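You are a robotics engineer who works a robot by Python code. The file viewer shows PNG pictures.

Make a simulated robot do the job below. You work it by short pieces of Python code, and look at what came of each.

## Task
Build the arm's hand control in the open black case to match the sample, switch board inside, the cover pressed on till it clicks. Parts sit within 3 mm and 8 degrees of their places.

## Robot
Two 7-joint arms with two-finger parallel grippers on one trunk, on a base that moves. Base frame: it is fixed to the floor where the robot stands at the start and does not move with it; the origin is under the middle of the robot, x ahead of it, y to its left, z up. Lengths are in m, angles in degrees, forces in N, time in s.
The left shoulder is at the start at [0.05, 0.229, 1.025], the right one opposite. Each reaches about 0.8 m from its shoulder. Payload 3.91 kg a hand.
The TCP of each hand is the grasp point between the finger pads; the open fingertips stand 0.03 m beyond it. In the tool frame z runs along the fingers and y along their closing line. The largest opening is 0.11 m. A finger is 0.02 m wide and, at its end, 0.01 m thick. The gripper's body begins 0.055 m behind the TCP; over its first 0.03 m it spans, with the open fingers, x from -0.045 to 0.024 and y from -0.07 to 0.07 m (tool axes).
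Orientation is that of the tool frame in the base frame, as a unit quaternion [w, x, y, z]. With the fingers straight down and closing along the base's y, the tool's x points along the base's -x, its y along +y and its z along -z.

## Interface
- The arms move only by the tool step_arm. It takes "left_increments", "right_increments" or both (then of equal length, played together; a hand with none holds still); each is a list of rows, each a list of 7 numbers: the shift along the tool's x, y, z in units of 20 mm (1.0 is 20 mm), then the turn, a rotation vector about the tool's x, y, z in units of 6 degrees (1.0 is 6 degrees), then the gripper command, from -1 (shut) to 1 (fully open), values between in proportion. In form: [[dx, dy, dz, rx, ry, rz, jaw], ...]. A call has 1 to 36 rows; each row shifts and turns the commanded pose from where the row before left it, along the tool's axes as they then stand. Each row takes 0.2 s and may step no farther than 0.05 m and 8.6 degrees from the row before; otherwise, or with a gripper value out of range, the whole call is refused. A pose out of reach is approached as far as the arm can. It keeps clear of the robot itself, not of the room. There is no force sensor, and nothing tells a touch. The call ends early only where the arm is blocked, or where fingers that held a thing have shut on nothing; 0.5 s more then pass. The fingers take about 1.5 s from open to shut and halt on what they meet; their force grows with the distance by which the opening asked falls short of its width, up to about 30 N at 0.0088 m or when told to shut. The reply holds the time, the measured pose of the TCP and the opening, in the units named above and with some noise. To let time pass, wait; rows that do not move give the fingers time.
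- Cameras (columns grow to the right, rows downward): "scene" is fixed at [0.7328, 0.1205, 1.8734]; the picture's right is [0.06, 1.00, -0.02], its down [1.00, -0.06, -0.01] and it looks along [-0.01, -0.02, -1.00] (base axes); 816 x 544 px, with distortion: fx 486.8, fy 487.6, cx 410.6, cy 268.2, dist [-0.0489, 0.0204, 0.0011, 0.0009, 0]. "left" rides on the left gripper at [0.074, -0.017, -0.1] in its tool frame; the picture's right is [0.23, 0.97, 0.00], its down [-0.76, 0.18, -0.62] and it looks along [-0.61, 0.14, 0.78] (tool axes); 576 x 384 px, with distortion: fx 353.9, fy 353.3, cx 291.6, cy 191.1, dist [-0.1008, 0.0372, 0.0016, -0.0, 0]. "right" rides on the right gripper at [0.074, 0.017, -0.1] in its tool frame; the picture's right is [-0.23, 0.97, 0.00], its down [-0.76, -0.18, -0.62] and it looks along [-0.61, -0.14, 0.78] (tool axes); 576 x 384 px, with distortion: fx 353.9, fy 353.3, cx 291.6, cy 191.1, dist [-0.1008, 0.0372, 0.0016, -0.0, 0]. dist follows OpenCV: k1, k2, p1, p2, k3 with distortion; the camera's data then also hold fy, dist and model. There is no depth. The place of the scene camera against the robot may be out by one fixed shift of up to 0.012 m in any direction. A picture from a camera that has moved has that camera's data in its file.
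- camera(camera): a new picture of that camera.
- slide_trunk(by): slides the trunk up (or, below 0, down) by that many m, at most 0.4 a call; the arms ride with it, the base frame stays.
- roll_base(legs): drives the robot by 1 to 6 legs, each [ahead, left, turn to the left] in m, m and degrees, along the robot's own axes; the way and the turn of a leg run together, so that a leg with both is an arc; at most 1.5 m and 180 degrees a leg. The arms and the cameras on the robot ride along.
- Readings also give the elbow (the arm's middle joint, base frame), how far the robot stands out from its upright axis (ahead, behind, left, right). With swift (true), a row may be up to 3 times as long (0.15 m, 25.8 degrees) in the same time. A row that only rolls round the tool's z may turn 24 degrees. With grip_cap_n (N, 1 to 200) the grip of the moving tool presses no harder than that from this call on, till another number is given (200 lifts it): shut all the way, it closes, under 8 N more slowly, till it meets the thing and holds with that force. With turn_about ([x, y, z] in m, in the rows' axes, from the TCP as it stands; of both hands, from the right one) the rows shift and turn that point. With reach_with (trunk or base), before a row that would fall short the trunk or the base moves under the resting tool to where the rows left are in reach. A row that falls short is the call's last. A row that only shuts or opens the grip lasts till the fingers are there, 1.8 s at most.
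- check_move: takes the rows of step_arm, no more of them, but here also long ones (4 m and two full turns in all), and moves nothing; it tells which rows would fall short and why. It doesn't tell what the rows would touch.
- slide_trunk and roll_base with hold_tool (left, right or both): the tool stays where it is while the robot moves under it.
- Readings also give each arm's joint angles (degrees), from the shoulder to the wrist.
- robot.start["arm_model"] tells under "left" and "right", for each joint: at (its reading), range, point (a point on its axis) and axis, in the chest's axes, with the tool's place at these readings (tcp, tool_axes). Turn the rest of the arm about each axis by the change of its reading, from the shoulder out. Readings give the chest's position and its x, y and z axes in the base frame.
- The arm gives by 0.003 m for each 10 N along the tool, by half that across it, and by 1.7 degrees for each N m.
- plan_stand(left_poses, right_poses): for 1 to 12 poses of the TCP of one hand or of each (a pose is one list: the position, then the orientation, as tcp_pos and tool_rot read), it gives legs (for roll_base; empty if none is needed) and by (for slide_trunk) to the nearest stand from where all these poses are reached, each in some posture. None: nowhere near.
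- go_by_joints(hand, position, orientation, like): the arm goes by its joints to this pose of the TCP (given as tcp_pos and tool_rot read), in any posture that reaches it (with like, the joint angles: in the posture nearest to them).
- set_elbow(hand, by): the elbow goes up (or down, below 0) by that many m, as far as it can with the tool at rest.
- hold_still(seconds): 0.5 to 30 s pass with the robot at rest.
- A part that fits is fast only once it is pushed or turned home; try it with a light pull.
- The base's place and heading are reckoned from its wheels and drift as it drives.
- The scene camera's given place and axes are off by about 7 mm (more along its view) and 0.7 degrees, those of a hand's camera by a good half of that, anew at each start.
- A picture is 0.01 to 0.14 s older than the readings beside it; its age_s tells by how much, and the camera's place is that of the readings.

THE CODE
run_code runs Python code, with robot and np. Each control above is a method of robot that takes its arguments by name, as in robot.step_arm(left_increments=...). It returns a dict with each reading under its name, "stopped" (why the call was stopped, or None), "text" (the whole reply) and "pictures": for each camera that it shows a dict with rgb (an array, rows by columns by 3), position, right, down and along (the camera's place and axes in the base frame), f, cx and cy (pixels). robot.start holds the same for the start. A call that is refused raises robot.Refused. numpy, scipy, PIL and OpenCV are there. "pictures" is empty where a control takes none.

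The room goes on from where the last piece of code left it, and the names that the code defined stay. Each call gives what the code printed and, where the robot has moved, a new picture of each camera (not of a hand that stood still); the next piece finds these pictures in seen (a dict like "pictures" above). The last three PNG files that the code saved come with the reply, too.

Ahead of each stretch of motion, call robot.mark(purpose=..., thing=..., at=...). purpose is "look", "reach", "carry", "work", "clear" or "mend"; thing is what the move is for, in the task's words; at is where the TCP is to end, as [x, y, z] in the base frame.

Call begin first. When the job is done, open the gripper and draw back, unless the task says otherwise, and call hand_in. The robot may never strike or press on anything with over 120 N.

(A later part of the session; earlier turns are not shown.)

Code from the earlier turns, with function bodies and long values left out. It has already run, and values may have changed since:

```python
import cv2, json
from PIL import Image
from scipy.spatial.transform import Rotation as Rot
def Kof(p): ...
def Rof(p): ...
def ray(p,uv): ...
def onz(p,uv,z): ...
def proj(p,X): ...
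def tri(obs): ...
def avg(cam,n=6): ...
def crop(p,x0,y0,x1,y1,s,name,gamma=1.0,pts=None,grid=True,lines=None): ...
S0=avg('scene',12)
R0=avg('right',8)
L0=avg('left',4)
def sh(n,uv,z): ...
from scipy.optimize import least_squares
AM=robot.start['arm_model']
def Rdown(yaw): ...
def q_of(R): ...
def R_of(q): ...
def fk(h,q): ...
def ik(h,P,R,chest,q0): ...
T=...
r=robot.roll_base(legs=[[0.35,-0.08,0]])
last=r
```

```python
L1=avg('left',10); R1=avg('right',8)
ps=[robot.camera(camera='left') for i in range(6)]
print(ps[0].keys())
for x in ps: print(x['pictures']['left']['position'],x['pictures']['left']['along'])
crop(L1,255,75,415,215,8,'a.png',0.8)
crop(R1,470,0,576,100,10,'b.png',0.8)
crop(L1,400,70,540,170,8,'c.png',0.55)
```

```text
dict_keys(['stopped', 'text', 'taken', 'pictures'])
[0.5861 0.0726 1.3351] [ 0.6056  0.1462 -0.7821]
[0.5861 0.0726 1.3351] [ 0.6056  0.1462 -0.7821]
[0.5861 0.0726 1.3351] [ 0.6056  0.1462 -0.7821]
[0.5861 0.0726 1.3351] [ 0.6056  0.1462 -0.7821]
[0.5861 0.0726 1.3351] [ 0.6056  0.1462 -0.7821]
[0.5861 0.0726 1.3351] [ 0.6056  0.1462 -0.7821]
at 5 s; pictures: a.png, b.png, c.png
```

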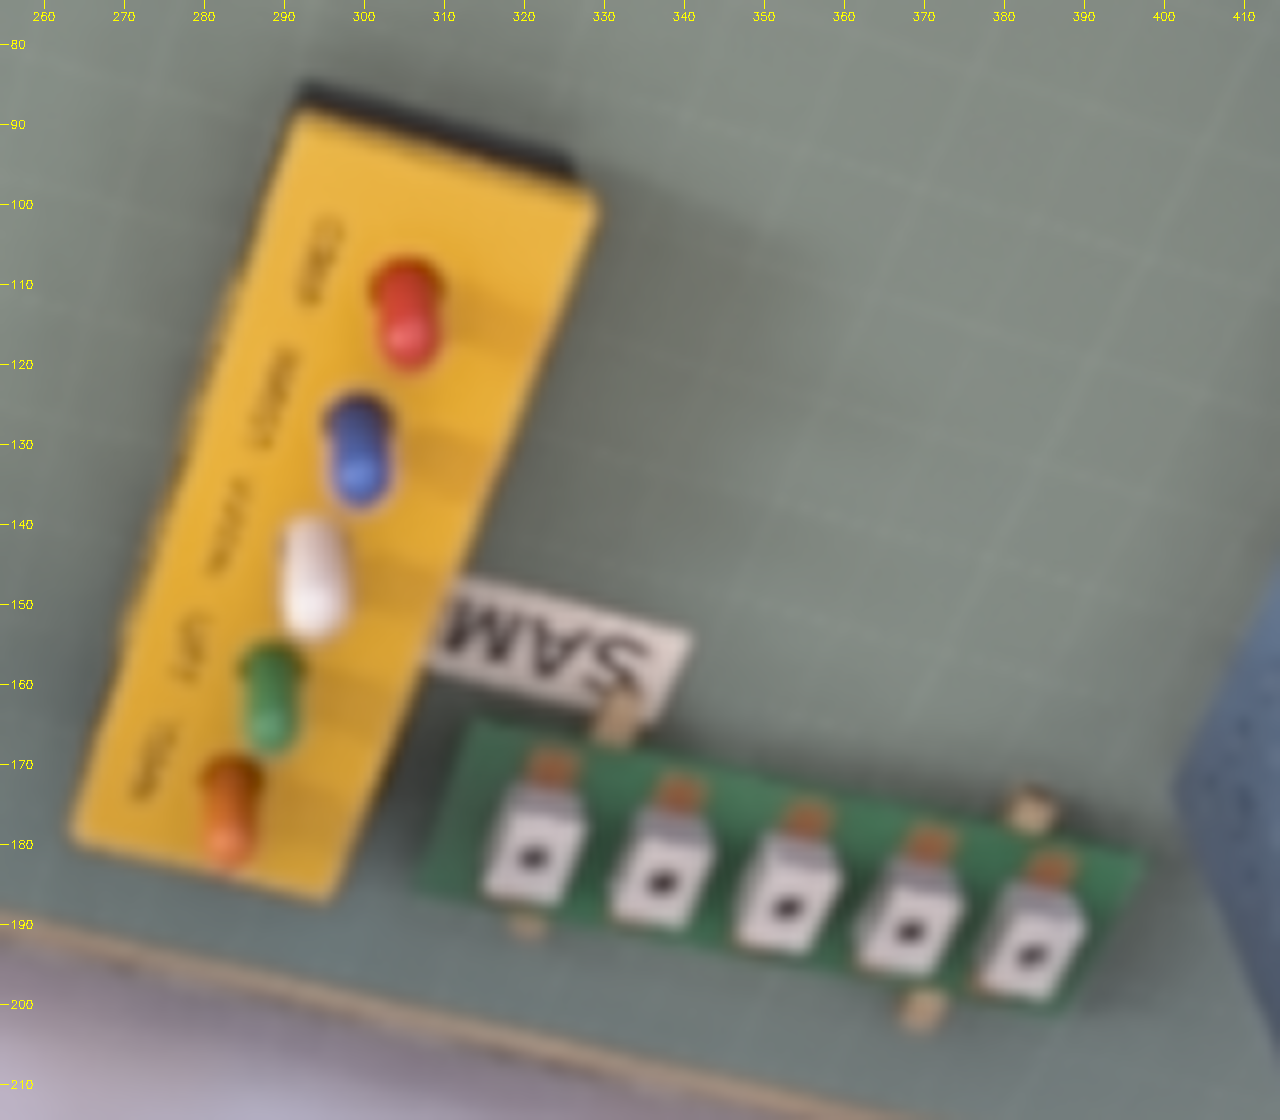

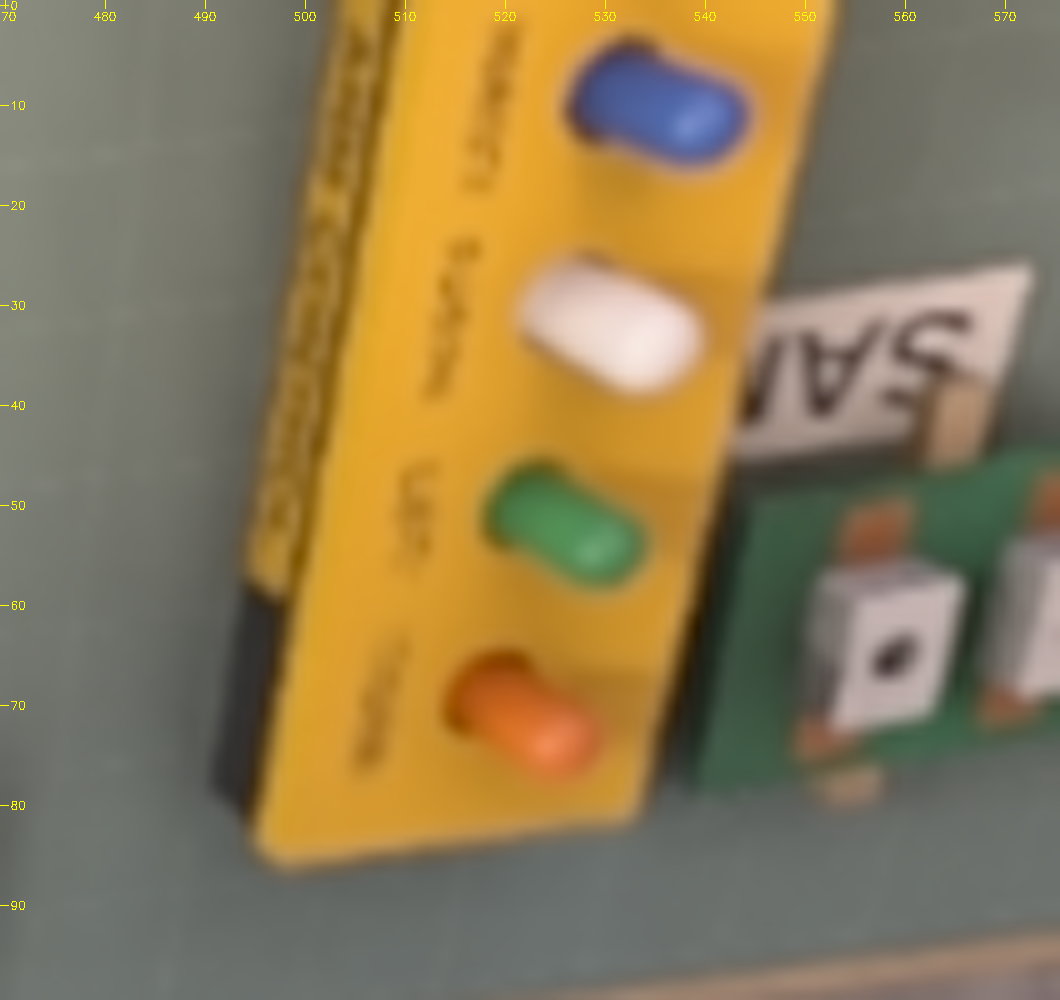

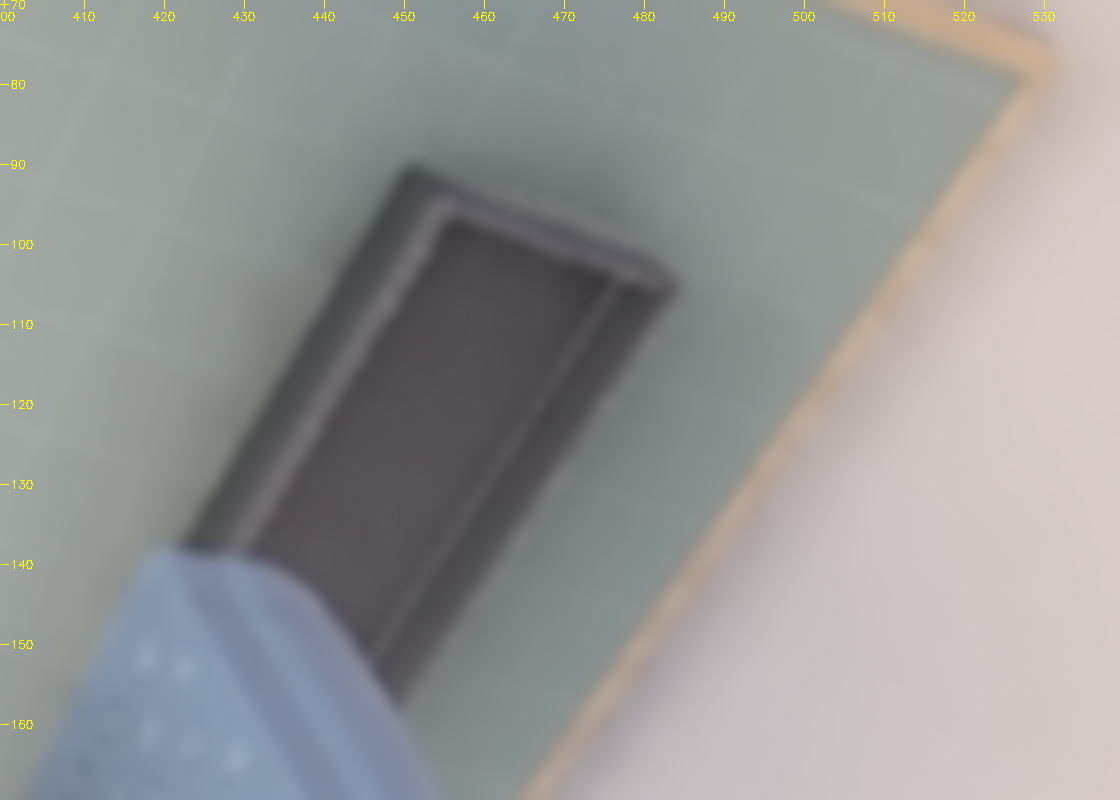

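```python
sw_s=[(464.7,357.9),(478.6,357),(492.4,356.4),(506.3,355.6),(520,354.8)]
sw_l=[(321.2,181.7),(337.4,184.8),(353,187.9),(368.3,190.9),(383.4,193.9)]
for a,b in zip(sw_s,sw_l): print(tri([(S0,np.array(a)),(L1,np.array(b))]))
print(tri([(S0,np.array(sw_s[0])),(L1,np.array(sw_l[0])),(R1,np.array((559,65)))]))
print(tri([(L1,np.array(sw_l[0])),(R1,np.array((559,65)))]))
print('case corner',tri([(S0,np.array((555.5,257.5))),(L1,np.array((484.5,104.5)))]))
print('label corner',tri([(S0,np.array((472.8,332.2))),(L1,np.array((341.2,153.6))),(R1,np.array((572.8,25.8)))]))
print('sample corner',tri([(S0,np.array((446,367.7))),(L1,np.array((295.8,187.3))),(R1,np.array((533.3,81.7)))]))
print(seen['left']['position'],seen['left']['along'])
# nominal hand camera in tool frame
Rt=R_of(robot.start['left_tool_rot']); 
RC=Rdown(0).T@Rof(L0); PC=np.array([0.074,-0.017,-0.1]); print(RC)
def simcam(P,R):
    q={k:L1[k] for k in ['f','fy','cx','cy','dist']}; M=R@RC
    q.update(position=np.array(P)+R@PC,right=M[:,0],down=M[:,1],along=M[:,2]); return q
case0=np.array([[0.7151,0.3557,0.845],[0.7182,0.4117,0.845],[0.8811,0.4018,0.845],[0.878,0.3465,0.845]])
brd0=np.array([[0.8933,0.1877,0.84],[0.8928,0.3447,0.84],[0.9421,0.3441,0.84],[0.9431,0.187,0.84]])
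def preview(poses,polys,name,bg=None):
    out=[]
    for P,y in poses:
        c=simcam(P,Rdown(y)); im=(L1 if bg is None else bg)['rgb'].copy()//2
        for pl in polys: cv2.polylines(im,[proj(c,pl).astype(np.int32)],True,(255,255,0),1)
        out.append(im)
    Image.fromarray(np.hstack(out)).save(name)
preview([([0.80,0.41,1.0],-70),([0.82,0.41,0.98],-80),([0.79,0.40,0.98],-55)],[case0,case0-[0,0,.028],brd0],'a.png')
```

```text
(array([0.915 , 0.2044, 0.8699]), [array([-0.9,  0.4]), array([ 1.3, -0.1])])
(array([0.9149, 0.2328, 0.8695]), [array([-1.1,  0.5]), array([ 1.5, -0.2])])
(array([0.9157, 0.2611, 0.8682]), [array([-1.2,  0.6]), array([ 1.7, -0.2])])
(array([0.9162, 0.2896, 0.8671]), [array([-1.4,  0.8]), array([ 1.9, -0.3])])
(array([0.9165, 0.3179, 0.8666]), [array([-1.4,  0.9]), array([ 2.1, -0.4])])
(array([0.9272, 0.2047, 0.8519]), [array([-1.3,  4.7]), array([-1.3, -0.8]), array([ 4.9, -6.5])])
(array([0.9466, 0.2147, 0.8284]), [array([0.2, 0.7]), array([-0.5, -0.7])])
case corner (array([0.7229, 0.4031, 0.8621]), [array([-1.7,  2.3]), array([ 3.9, -1.9])])
label corner (array([0.8779, 0.2272, 0.8299]), [array([-1.1,  4.9]), array([-1.1, -0.8]), array([ 5.1, -7.6])])
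sample corner (array([0.9437, 0.164 , 0.8595]), [array([-1.4,  4.6]), array([-1.3, -0.7]), array([ 4.4, -6.2])])
[0.5861 0.0726 1.3351] [ 0.6056  0.1462 -0.7821]
[[ 0.2283 -0.7613 -0.6069]
 [ 0.9736  0.1785  0.1424]
 [-0.0001 -0.6234  0.7819]]
at 5 s; pictures: a.png
```

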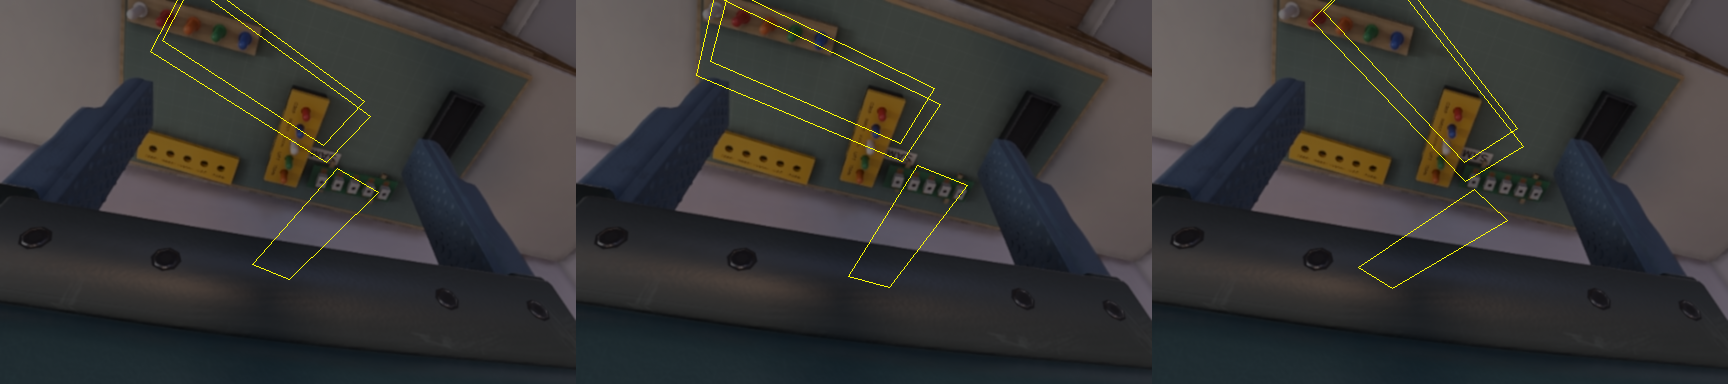

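```python
from scipy.interpolate import PchipInterpolator, CubicSpline
from scipy.spatial.transform import Slerp
ST=dict(P=np.array(last['left_tcp_pos']),R=R_of(last['left_tool_rot']),w=0.11)
LOG=[]
def jaw(w): return float(np.clip(w/0.055-1,-1,1))
def asR(y): return Rdown(y) if np.isscalar(y) else np.array(y)
def poses_to_rows(poses):
    P,R=ST['P'],ST['R'];rows=[]
    for p,r,w in poses:
        rows.append([float(v) for v in np.r_[R.T@(p-P)/0.02,np.degrees(Rot.from_matrix(R.T@r).as_rotvec())/6,jaw(w)]]);P,R=p,r
    return rows
def plan(wps,v=0.035,wv=7.0,n=None):
    # wps: (pos, yaw or R, width); smooth curve through them, eased at both ends
    Ps=np.array([ST['P']]+[np.array(w[0],float) for w in wps]);Rs=[ST['R']]+[asR(w[1]) for w in wps];Ws=[ST['w']]+[w[2] for w in wps]
    seg=[max(np.linalg.norm(Ps[i+1]-Ps[i])/(wps[i][3] if len(wps[i])>3 else v),np.degrees(Rot.from_matrix(Rs[i].T@Rs[i+1]).magnitude())/wv,1e-3) for i in range(len(wps))]
    t=np.r_[0,np.cumsum(seg)]
    fp=PchipInterpolator(t,Ps);rv=np.array([Rot.from_matrix(Rs[0].T@r).as_rotvec() for r in Rs]);fr=PchipInterpolator(t,rv)
    N=n or max(1,int(np.ceil(t[-1]+ (1.5 if t[-1]>1 else 0))))
    while True:
        k=np.arange(N)+.5; sp=np.minimum(1,np.minimum(k+.25,N-k+.25)/2.0); s=np.cumsum(sp)/sp.sum()*t[-1]
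        poses=[(fp(x),Rs[0]@Rot.from_rotvec(fr(x)).as_matrix(),float(np.interp(x,t,Ws))) for x in s]
        rows=np.array(poses_to_rows(poses))
        if np.linalg.norm(rows[:,:3],axis=1).max()<2.4 and np.linalg.norm(rows[:,3:6],axis=1).max()<1.4: return poses
        N+=1
def run(poses,quiet=False,**kw):
    global last
    r=robot.step_arm(left_increments=poses_to_rows(poses),**kw); last=r
    ST.update(P=np.array(poses[-1][0]),R=poses[-1][1],w=poses[-1][2])
    e=(np.array(r['left_tcp_pos'])-ST['P'])*1000; er=np.degrees(Rot.from_matrix(R_of(r['left_tool_rot'])@ST['R'].T).as_rotvec())
    LOG.append((dict(ST),r))
    print('rows',len(poses),'t',r['clock'],'stopped',r['stopped'],'tcp',r['left_tcp_pos'],'err mm',e.round(1),'deg',er.round(2),'w',r['left_gripper_width'],'chest',r['chest position'])
    if r['stopped']: print(r['text']); raise RuntimeError('stopped')
    return r
def go(wps,v=0.035,wv=7.0,n=None,**kw): return run(plan(wps,v,wv,n),**kw)
def chk(wps,**k): print(robot.check_move(left_increments=poses_to_rows(plan(wps,**k)))['text'])
V={}
def snap(name,n=8):
    q=avg('left',n); q['cmdP']=ST['P'].copy(); q['cmdR']=ST['R'].copy(); q['tcp']=np.array(last['left_tcp_pos']); q['rot']=R_of(last['left_tool_rot']); q['w']=last['left_gripper_width']; V[name]=q; return q
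snap('L1',10)
chk([([0.725,0.30,1.06],-30,0.11),([0.815,0.415,0.99],-85,0.11)])
preview([([0.725,0.30,1.06],-30),([0.73,0.32,1.03],-25),([0.815,0.415,0.99],-85)],[case0,case0-[0,0,.028],brd0],'a.png')
```

```text
every row is in reach
at 5 s; pictures: scene, a.png
```

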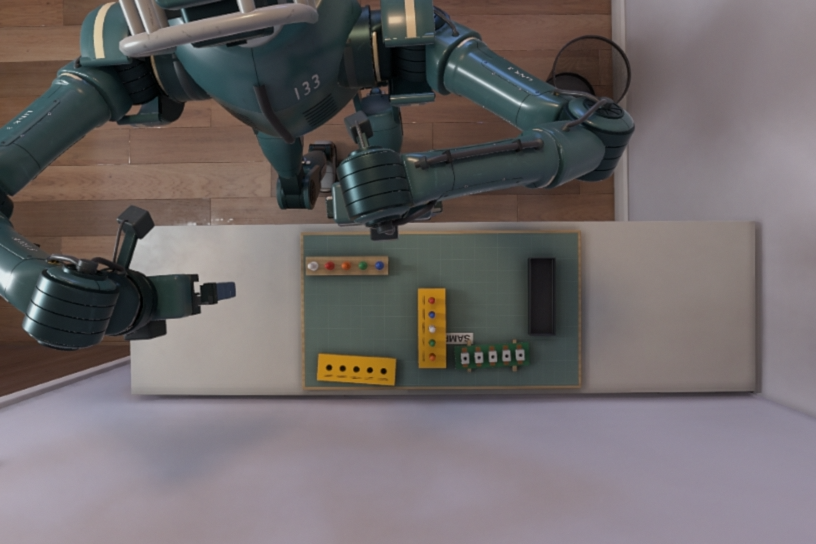

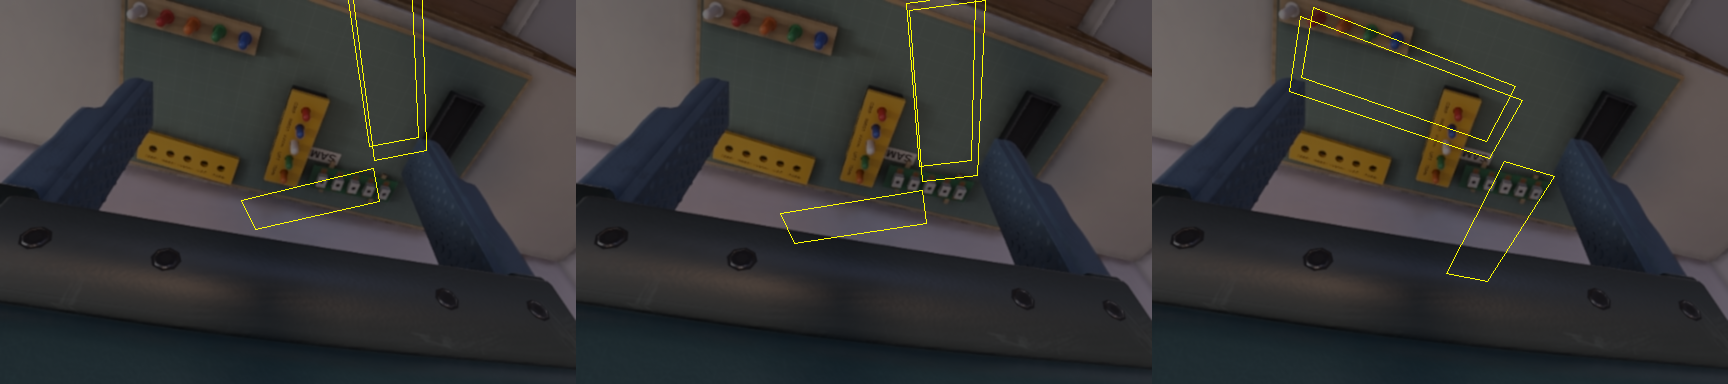

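```python
robot.mark(purpose='reach',thing='switch board',at=[0.82,0.415,0.99])
go([([0.725,0.32,1.04],-25,0.11)],v=0.045)
snap('L2')
go([([0.82,0.415,0.99],-85,0.11)],v=0.04,wv=8)
snap('L3')
crop(V['L2'],100,0,480,270,4,'a.png',0.6)
crop(V['L3'],100,0,480,270,4,'b.png',0.6)
```

```text
rows 9 t 6.9 stopped None tcp [0.7256, 0.3221, 1.0388] err mm [ 0.6  2.1 -1.2] deg [-0.27 -0.17  0.04] w 0.1098 chest [0.3493, -0.0782, 1.1453]
rows 9 t 9.2 stopped None tcp [0.8205, 0.4153, 0.9901] err mm [0.5 0.3 0.1] deg [-0.33  0.15  0.03] w 0.1098 chest [0.3493, -0.0781, 1.1443]
at 9 s; pictures: scene, left, a.png, b.png
```

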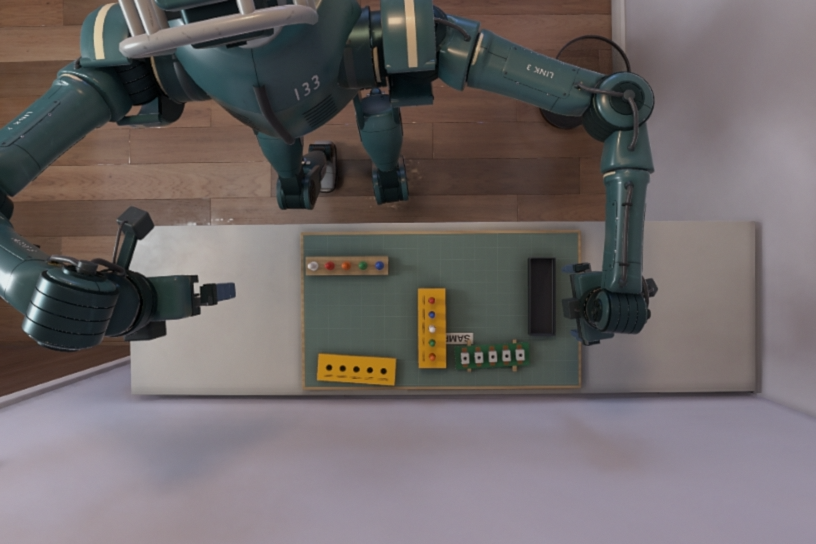

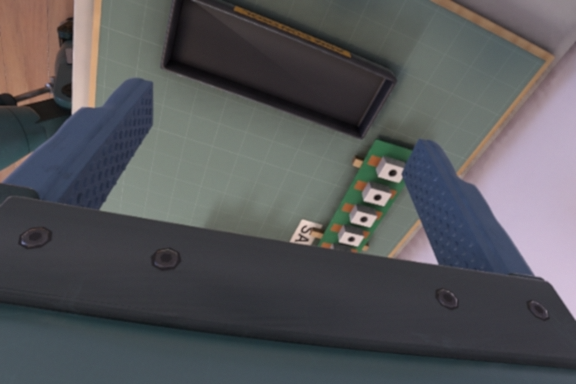

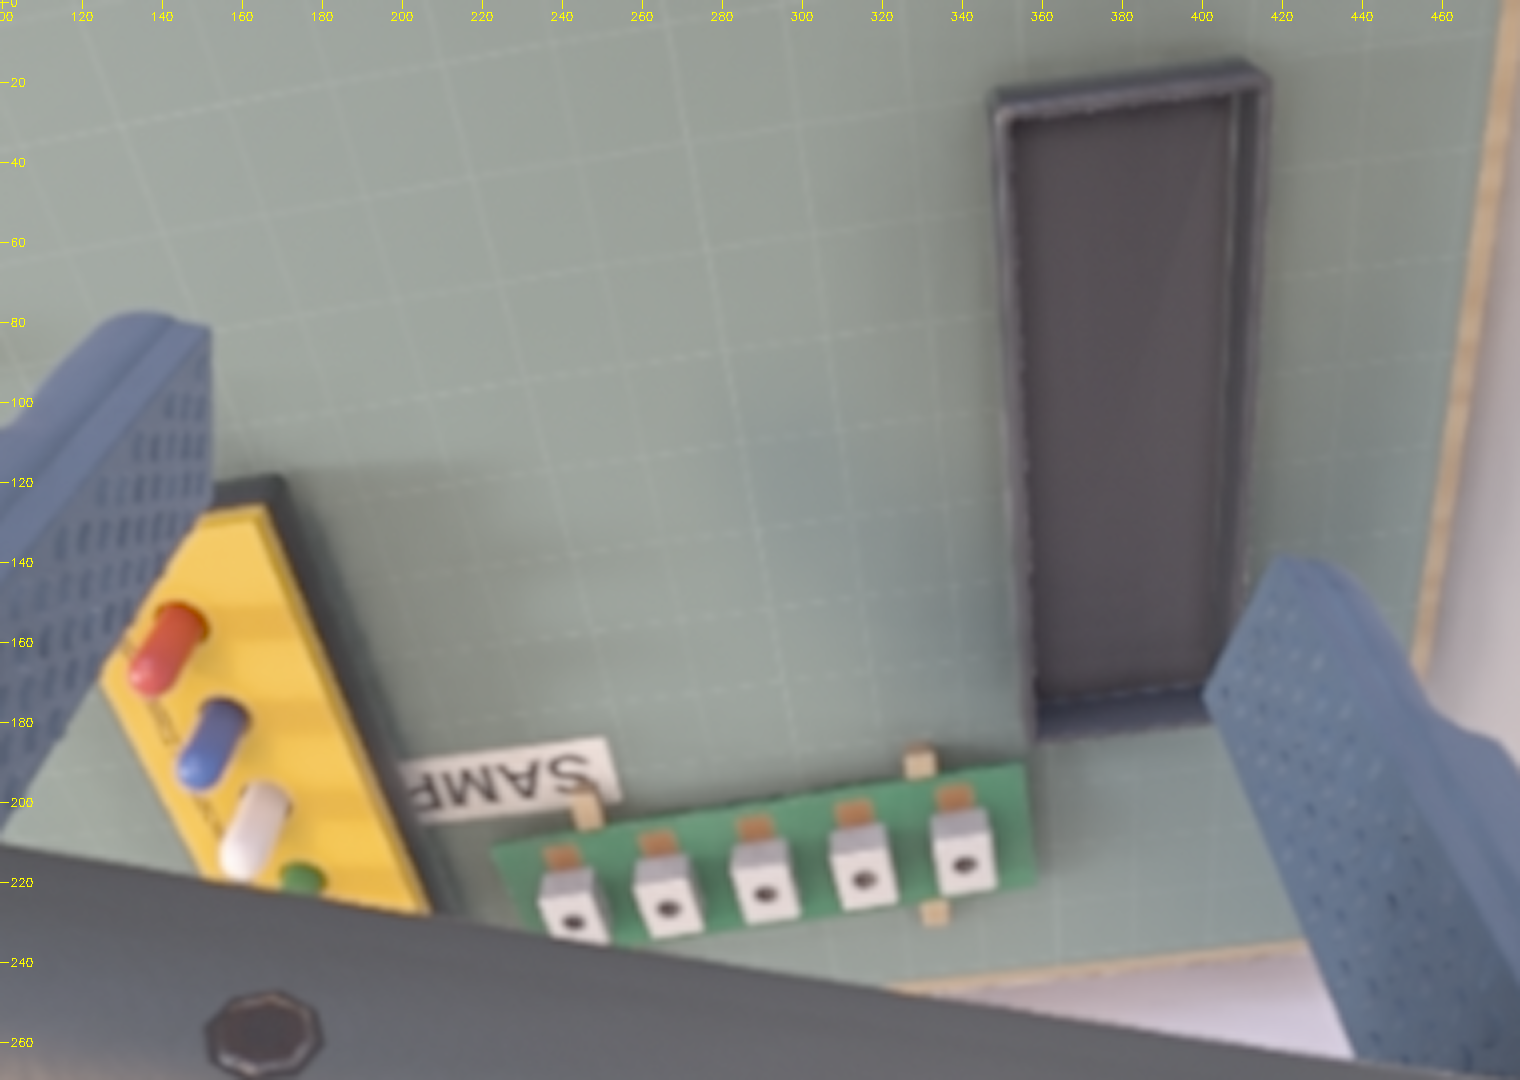

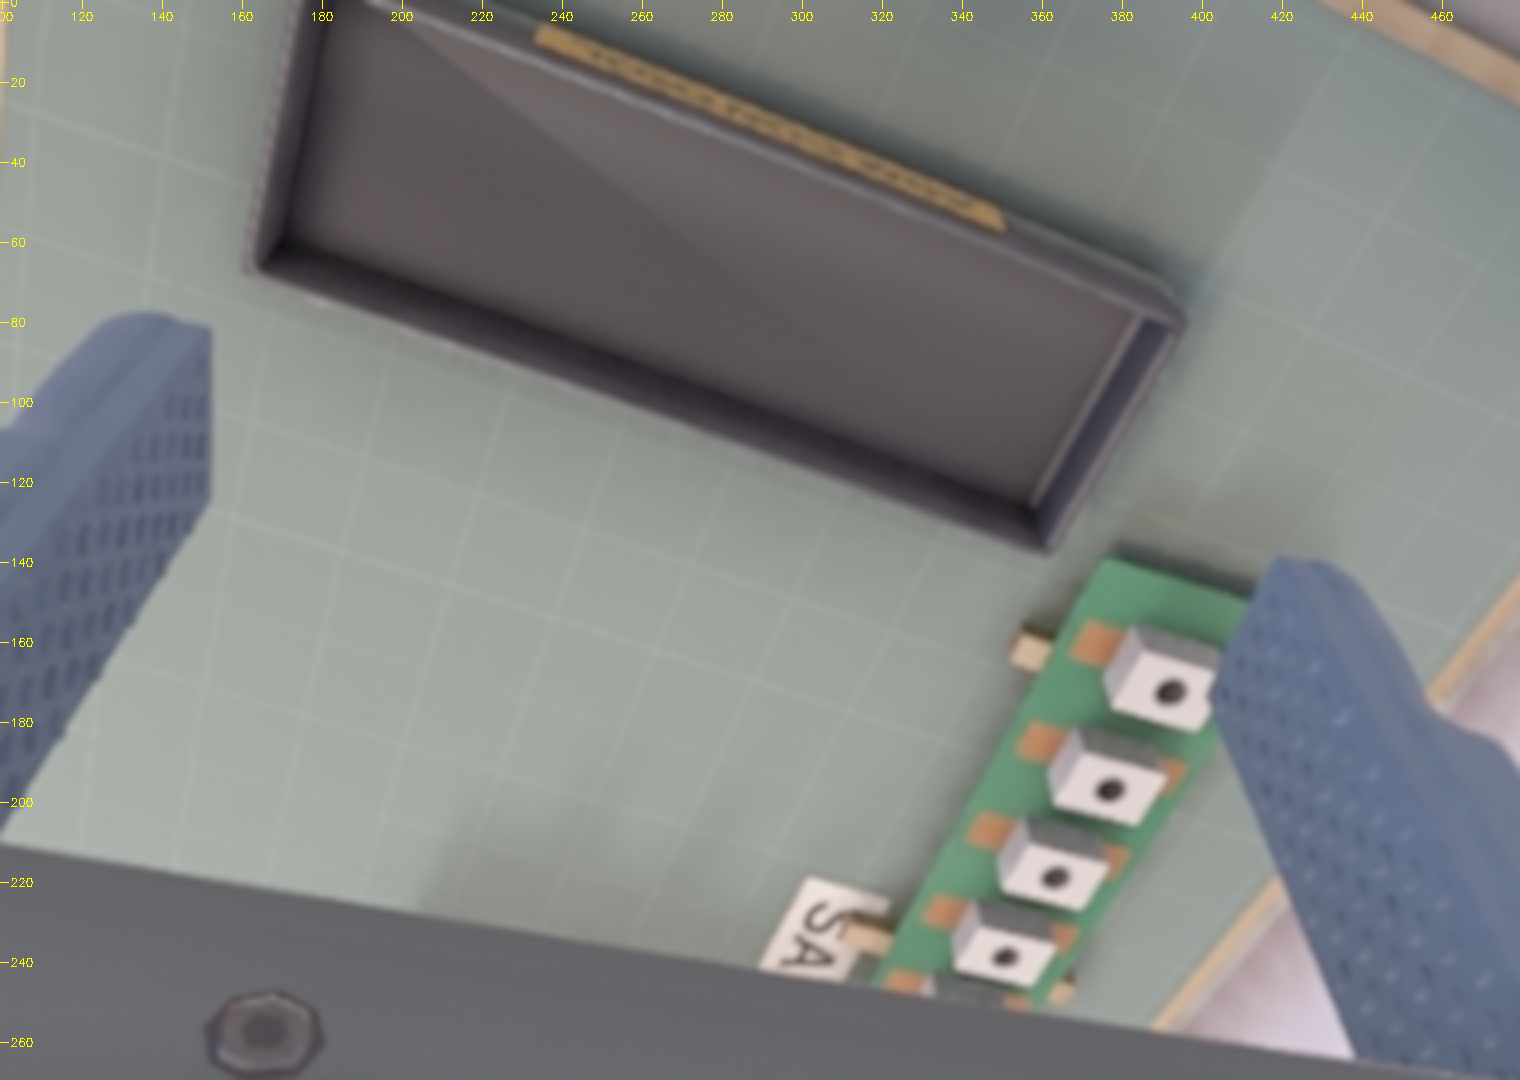

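```python
from scipy import ndimage as ndi
def blob(p,uv,r=6,ch=None):
    g=p['f32'].mean(2) if ch is None else p['f32'][...,ch]
    s=8;x0,y0=int(round(uv[0]))-r,int(round(uv[1]))-r
    c=cv2.resize(g[y0:y0+2*r+1,x0:x0+2*r+1],None,fx=s,fy=s,interpolation=cv2.INTER_CUBIC)
    cy,cx=int((uv[1]-y0+.5)*s),int((uv[0]-x0+.5)*s)
    lo=c[cy-8:cy+9,cx-8:cx+9].min();hi=np.percentile(c,80)
    lab,_=ndi.label(c<(lo+hi)/2);m=lab==lab[cy,cx]
    ys,xs=np.nonzero(m)
    return np.array([(xs.mean()+.5)/s-.5+x0,(ys.mean()+.5)/s-.5+y0])
OBS=[] # view, point name, uv, sigma
def add(v,n,uv,s=0.5): 
    global OBS
    OBS=[o for o in OBS if not(o[0]==v and o[1]==n)]+[(v,n,np.array(uv,float),s)]
for i,u in enumerate(sw_l): add('L1','sw%d'%i,blob(V['L1'],u,4),0.2)
for i,u in enumerate([(243,230),(266.6,226.5),(291,223),(315.6,219.3),(340.6,215.5)]): add('L2','sw%d'%i,blob(V['L2'],u,5),0.2)
for i,u in zip([1,2,3,4],[(351,238.7),(363.6,218.8),(377,197),(392.3,172.5)]): add('L3','sw%d'%i,blob(V['L3'],u,7),0.2)
add('L1','lab0',(341.2,153.6));add('L2','lab0',(251,183.8));add('L3','lab0',(301.8,218.6))
add('L1','b_nl',(397.7,181.8));add('L2','b_nl',(355.5,190.4));add('L3','b_nl',(375.6,138.5))
add('L1','b_nr',(313.8,164.2));add('L2','b_nr',(222.3,211.2))
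add('L2','c_fr',(356.5,185.2),1);add('L3','c_fr',(362,138.5),1)
add('L2','c_nr',(348.2,26.5),1);add('L3','c_nr',(160,68),1);add('L1','c_nr',(454,94),1)
add('L2','c_nl',(417.5,18.5),1);add('L1','c_nl',(484.5,104.5),1)
names=sorted({o[1] for o in OBS})
for n in names: print(n,tri([(V[o[0]],o[2]) for o in OBS if o[1]==n]))
for k,q in V.items():
    print(k,q['rot'].T@(q['position']-q['tcp']),q['cmdR'].T@(q['position']-q['cmdP']),np.degrees(Rot.from_matrix(Rof(q)@(q['rot']@RC).T).as_rotvec()),np.degrees(Rot.from_matrix(Rof(q)@(q['cmdR']@RC).T).as_rotvec()))
```

```text
b_nl (array([0.9216, 0.3576, 0.8121]), [array([ 0.2, -0.7]), array([ 0.3, -0.2]), array([1.2, 1.3])])
b_nr (array([0.9187, 0.1934, 0.8165]), [array([-0. , -0.3]), array([0.1, 0.4])])
c_fr (array([0.9049, 0.3589, 0.8225]), [array([ 0.3, -0.7]), array([0.5, 0.9])])
c_nl (array([0.7387, 0.4275, 0.8204]), [array([0., 1.]), array([ 0.2, -0.5])])
c_nr (array([0.7326, 0.3685, 0.8246]), [array([0.5, 0.1]), array([2.8, 2.6]), array([ 1.4, -1.3])])
lab0 (array([0.8922, 0.237 , 0.8051]), [array([ 0.1, -0.5]), array([ 0.4, -0.2]), array([0.5, 0.8])])
sw0 (array([0.9444, 0.2138, 0.8286]), [array([-0. , -0.3]), array([0.2, 0.5])])
sw1 (array([0.9449, 0.2444, 0.8272]), [array([-0.1, -0.5]), array([ 0.6, -0.1]), array([0.5, 0.9])])
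sw2 (array([0.9454, 0.2748, 0.8265]), [array([-0.1, -0.6]), array([ 0.6, -0.1]), array([0.6, 1. ])])
sw3 (array([0.9459, 0.3052, 0.826 ]), [array([-0. , -0.5]), array([ 0.5, -0.2]), array([0.6, 1. ])])
sw4 (array([0.9463, 0.3359, 0.8254]), [array([-0. , -0.5]), array([ 0.5, -0.2]), array([0.7, 1.1])])
L1 [ 0.073  -0.016  -0.1003] [ 0.073  -0.016  -0.1003] [ 0.0388  0.036  -0.1402] [ 0.0388  0.036  -0.1402]
L2 [ 0.0742 -0.0182 -0.1005] [ 0.0751 -0.0158 -0.099 ] [ 0.0551 -0.0487 -0.0197] [-0.2184 -0.2229  0.0219]
L3 [ 0.0741 -0.0164 -0.0999] [ 0.0749 -0.0156 -0.0996] [ 0.158  -0.1389 -0.1095] [-0.173   0.0092 -0.0813]
at 9 s; pictures: none, as the robot has not moved
```

```python
c0=simcam([0,0,0],np.eye(3))
tips=np.array([[0.01,-0.055,0.03],[-0.01,-0.055,0.03],[0.01,0.055,0.03],[-0.01,0.055,0.03]])
print(proj(c0,tips))
crop(V['L3'],100,65,170,150,10,'a.png',0.6,pts=proj(c0,tips))
crop(V['L1'],390,125,470,210,10,'b.png',0.6,pts=proj(c0,tips))
crop(V['L3'],400,0,576,270,4,'c.png',1)
```

```text
[[159.3691  91.2166]
 [158.8132 134.8513]
 [419.9178 146.2252]
 [401.1626 182.0303]]
at 9 s; pictures: a.png, b.png, c.png
```

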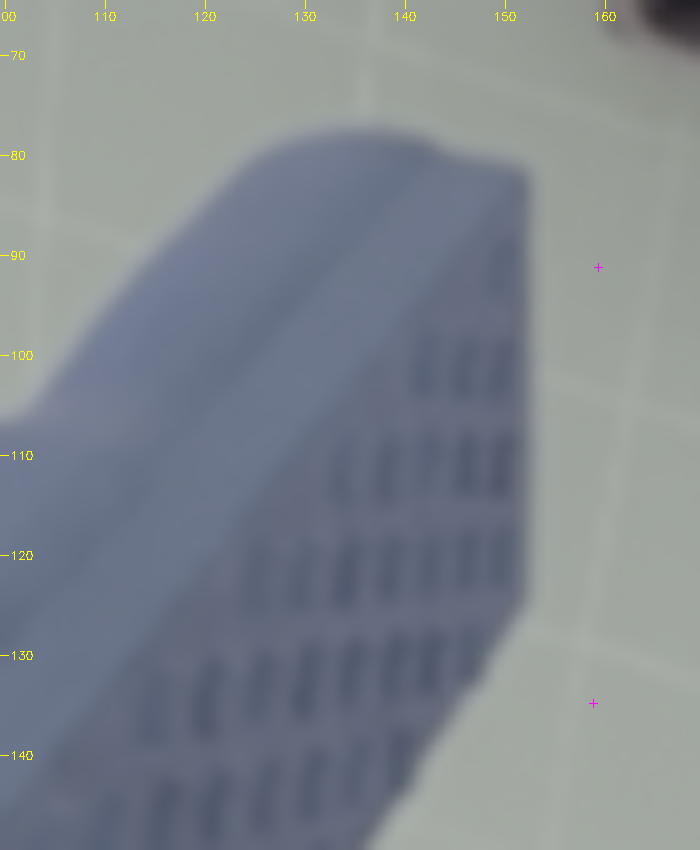

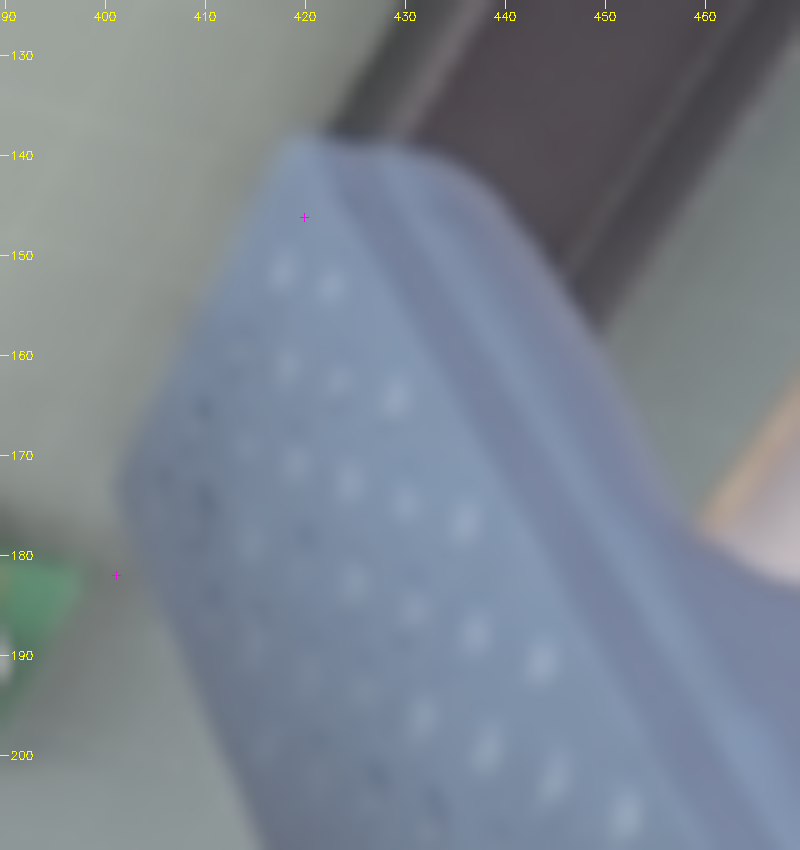

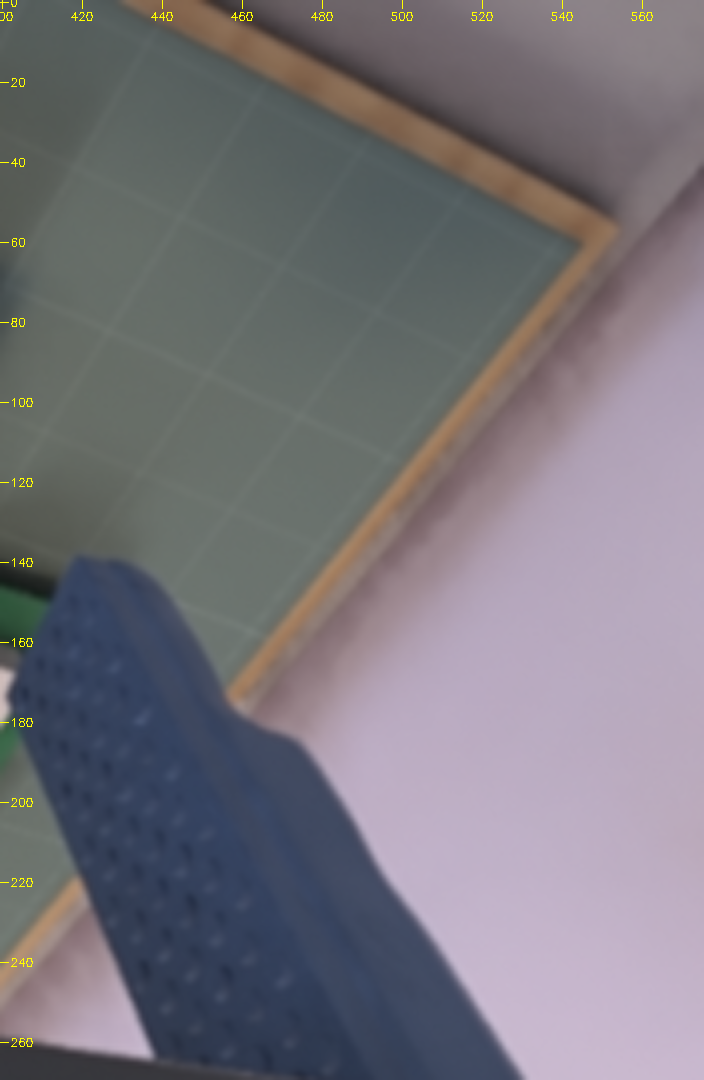

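```python
KK=dict(f=353.9,fy=353.3,cx=291.6,cy=191.1,dist=np.array([-0.1008,0.0372,0.0016,0,0]))
def pj(C,Rm,X):
    Xc=(np.asarray(X)-C)@Rm; x=Xc[...,0]/Xc[...,2];y=Xc[...,1]/Xc[...,2];r2=x*x+y*y
    k=1-0.1008*r2+0.0372*r2*r2
    return np.stack([353.9*(x*k+2*0.0016*x*y)+291.6,353.3*(y*k+0.0016*(r2+2*y*y))+191.1],-1)
rv=lambda v:Rot.from_rotvec(np.radians(v)).as_matrix()
# nominal mount from the stated axes
print([ (Rdown(0).T@Rof(p)).round(4) for p in (R0,)])
RC=np.array([[0.2297,-0.7614,-0.6062],[0.9732,0.1797,0.1431],[0,-0.623,0.7823]]);u_,s_,v_=np.linalg.svd(RC);RC=u_@v_
def toolpose(q):
    Rm=Rof(q)@RC.T; return q['position']-Rm@PC,Rm
X={'cp':np.zeros(3),'cr':np.zeros(3),'tip':np.array([10.,30,0])}   # mm, deg
PRI={'cp':(np.zeros(3),3.),'cr':(np.zeros(3),0.35),'tip':(np.array([10.,30,0]),np.array([.5,.5,.3]))}
TIPS=[(0.1098,1,-1,(152.6,81.2)),(0.1098,-1,-1,(152.4,124.6)),(0.1098,1,1,(418.3,137.6)),(0.1098,-1,1,(400.4,173.6))]
def mount(X): return PC+X['cp']/1000,rv(X['cr'])@RC
def tool(X,v):
    P,Rm=V[v].setdefault('tp',toolpose(V[v])) if 'tp' not in V[v] else V[v]['tp']
    d=X.get('v_'+v,np.zeros(6)); return P+d[:3]/1000,rv(d[3:])@Rm
def camof(X,v):
    P,Rm=tool(X,v);p,r=mount(X);return P+Rm@p,Rm@r
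def cal(v):
    C,M=camof(X,v);q=dict(V[v]);q.update(position=C,right=M[:,0],down=M[:,1],along=M[:,2]);return q
def solve(resf,keys,loss='soft_l1',show=()):
    sz=[len(X[k]) for k in keys];ix=np.r_[0,np.cumsum(sz)]
    def un(x):
        Y=dict(X)
        for k,a,b in zip(keys,ix[:-1],ix[1:]):Y[k]=x[a:b]
        return Y
    def f(x):
        Y=un(x);return np.concatenate(resf(Y)+[(Y[k]-PRI[k][0])/PRI[k][1] for k in keys if k in PRI])
    s=least_squares(f,np.concatenate([X[k] for k in keys]),loss=loss,f_scale=2,diff_step=None,x_scale='jac',max_nfev=40)
    X.update(un(s.x));sd=un(np.sqrt(np.diag(np.linalg.pinv(s.jac.T@s.jac))))
    for k in show:print(k,X[k].round(2),'+-',sd[k].round(2))
    return np.sqrt(np.mean(s.fun**2))
def ensure(v):
    if 'v_'+v not in X: X['v_'+v]=np.zeros(6)
    PRI['v_'+v]=(np.zeros(6),np.array([.4,.4,.4,.08,.08,.08]))
def res_tips(Y):
    p,r=mount(Y);a,z,g=Y['tip']/1000
    return [(pj(p,r,[sx*a,sy*(w/2+g),z])-uv)/0.5 for w,sx,sy,uv in TIPS]
def res_pts(Y):
    cs={v:camof(Y,v) for v in {o[0] for o in OBS}}
    return [(pj(*cs[v],Y[n]/1000)-uv)/s for v,n,uv,s in OBS]+res_tips(Y)
for v in V: ensure(v)
for n in names: X[n]=tri([(V[o[0]],o[2]) for o in OBS if o[1]==n])[0]*1000
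ks=['cp','cr','tip']+['v_'+v for v in V]+names
print(solve(res_pts,ks,show=ks))
print(onz(cal('L3'),[(554,57),(576,40),(462,177)],0.80))
```

```text
[array([[-0.2312, -0.7615, -0.6055],
       [ 0.9729, -0.181 , -0.1439],
       [-0.    , -0.6224,  0.7827]])]
cp [-4.88  1.88  0.07] +- [0.56 0.52 0.87]
cr [-0.24  0.24 -0.02] +- [0.16 0.16 0.12]
tip [ 9.6  30.    0.08] +- [0.13 0.49 0.29]
v_L1 [-0.07 -0.02 -0.04 -0.01  0.03  0.  ] +- [0.39 0.39 0.39 0.07 0.07 0.07]
v_L2 [ 0.03  0.06  0.05  0.   -0.02  0.02] +- [0.36 0.35 0.37 0.07 0.07 0.07]
v_L3 [ 0.04 -0.05 -0.01 -0.   -0.01 -0.01] +- [0.39 0.38 0.38 0.08 0.08 0.08]
b_nl [920.41 358.27 818.96] +- [0.9  0.85 2.2 ]
b_nr [919.41 196.78 819.19] +- [1.41 1.26 2.29]
c_fr [904.55 359.52 829.61] +- [1.42 1.15 2.83]
c_nl [740.29 426.91 828.02] +- [1.65 2.09 5.78]
c_nr [735.49 369.11 830.11] +- [0.8  0.81 1.86]
lab0 [892.72 239.75 810.09] +- [0.79 1.12 1.99]
sw0 [944.58 216.92 831.37] +- [0.84 1.1  1.8 ]
sw1 [944.25 246.97 831.91] +- [0.7  1.03 1.83]
sw2 [944.52 276.89 831.75] +- [0.71 0.97 1.86]
sw3 [944.75 306.78 831.67] +- [0.73 0.91 1.9 ]
sw4 [944.93 336.87 831.6 ] +- [0.78 0.84 1.96]
0.2885012620241926
[[1.0382 0.4706 0.8   ]
 [1.0456 0.4881 0.8   ]
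 [1.0356 0.3372 0.8   ]]
at 9 s; pictures: none, as the robot has not moved
```

```python
robot.mark(purpose='reach',thing='switch board',at=[0.9445,0.277,0.853])
go([([0.930,0.335,0.94],-90,0.075)],v=0.04)
snap('L4')
go([([0.9445,0.277,0.885],-90.1,0.04)],v=0.025)
snap('L5')
crop(V['L4'],150,0,450,270,4,'a.png',0.8)
crop(V['L5'],150,0,450,270,4,'b.png',0.8)
```

```text
rows 6 t 10.8 stopped None tcp [0.9315, 0.3352, 0.9393] err mm [ 1.5  0.2 -0.7] deg [-0.24  0.08 -0.32] w 0.0746 chest [0.3492, -0.0782, 1.1453]
rows 5 t 12.2 stopped None tcp [0.9468, 0.2753, 0.8861] err mm [ 2.3 -1.7  1.1] deg [-0.16  0.16 -0.14] w 0.0402 chest [0.3493, -0.0781, 1.1446]
at 12 s; pictures: scene, left, a.png, b.png
```

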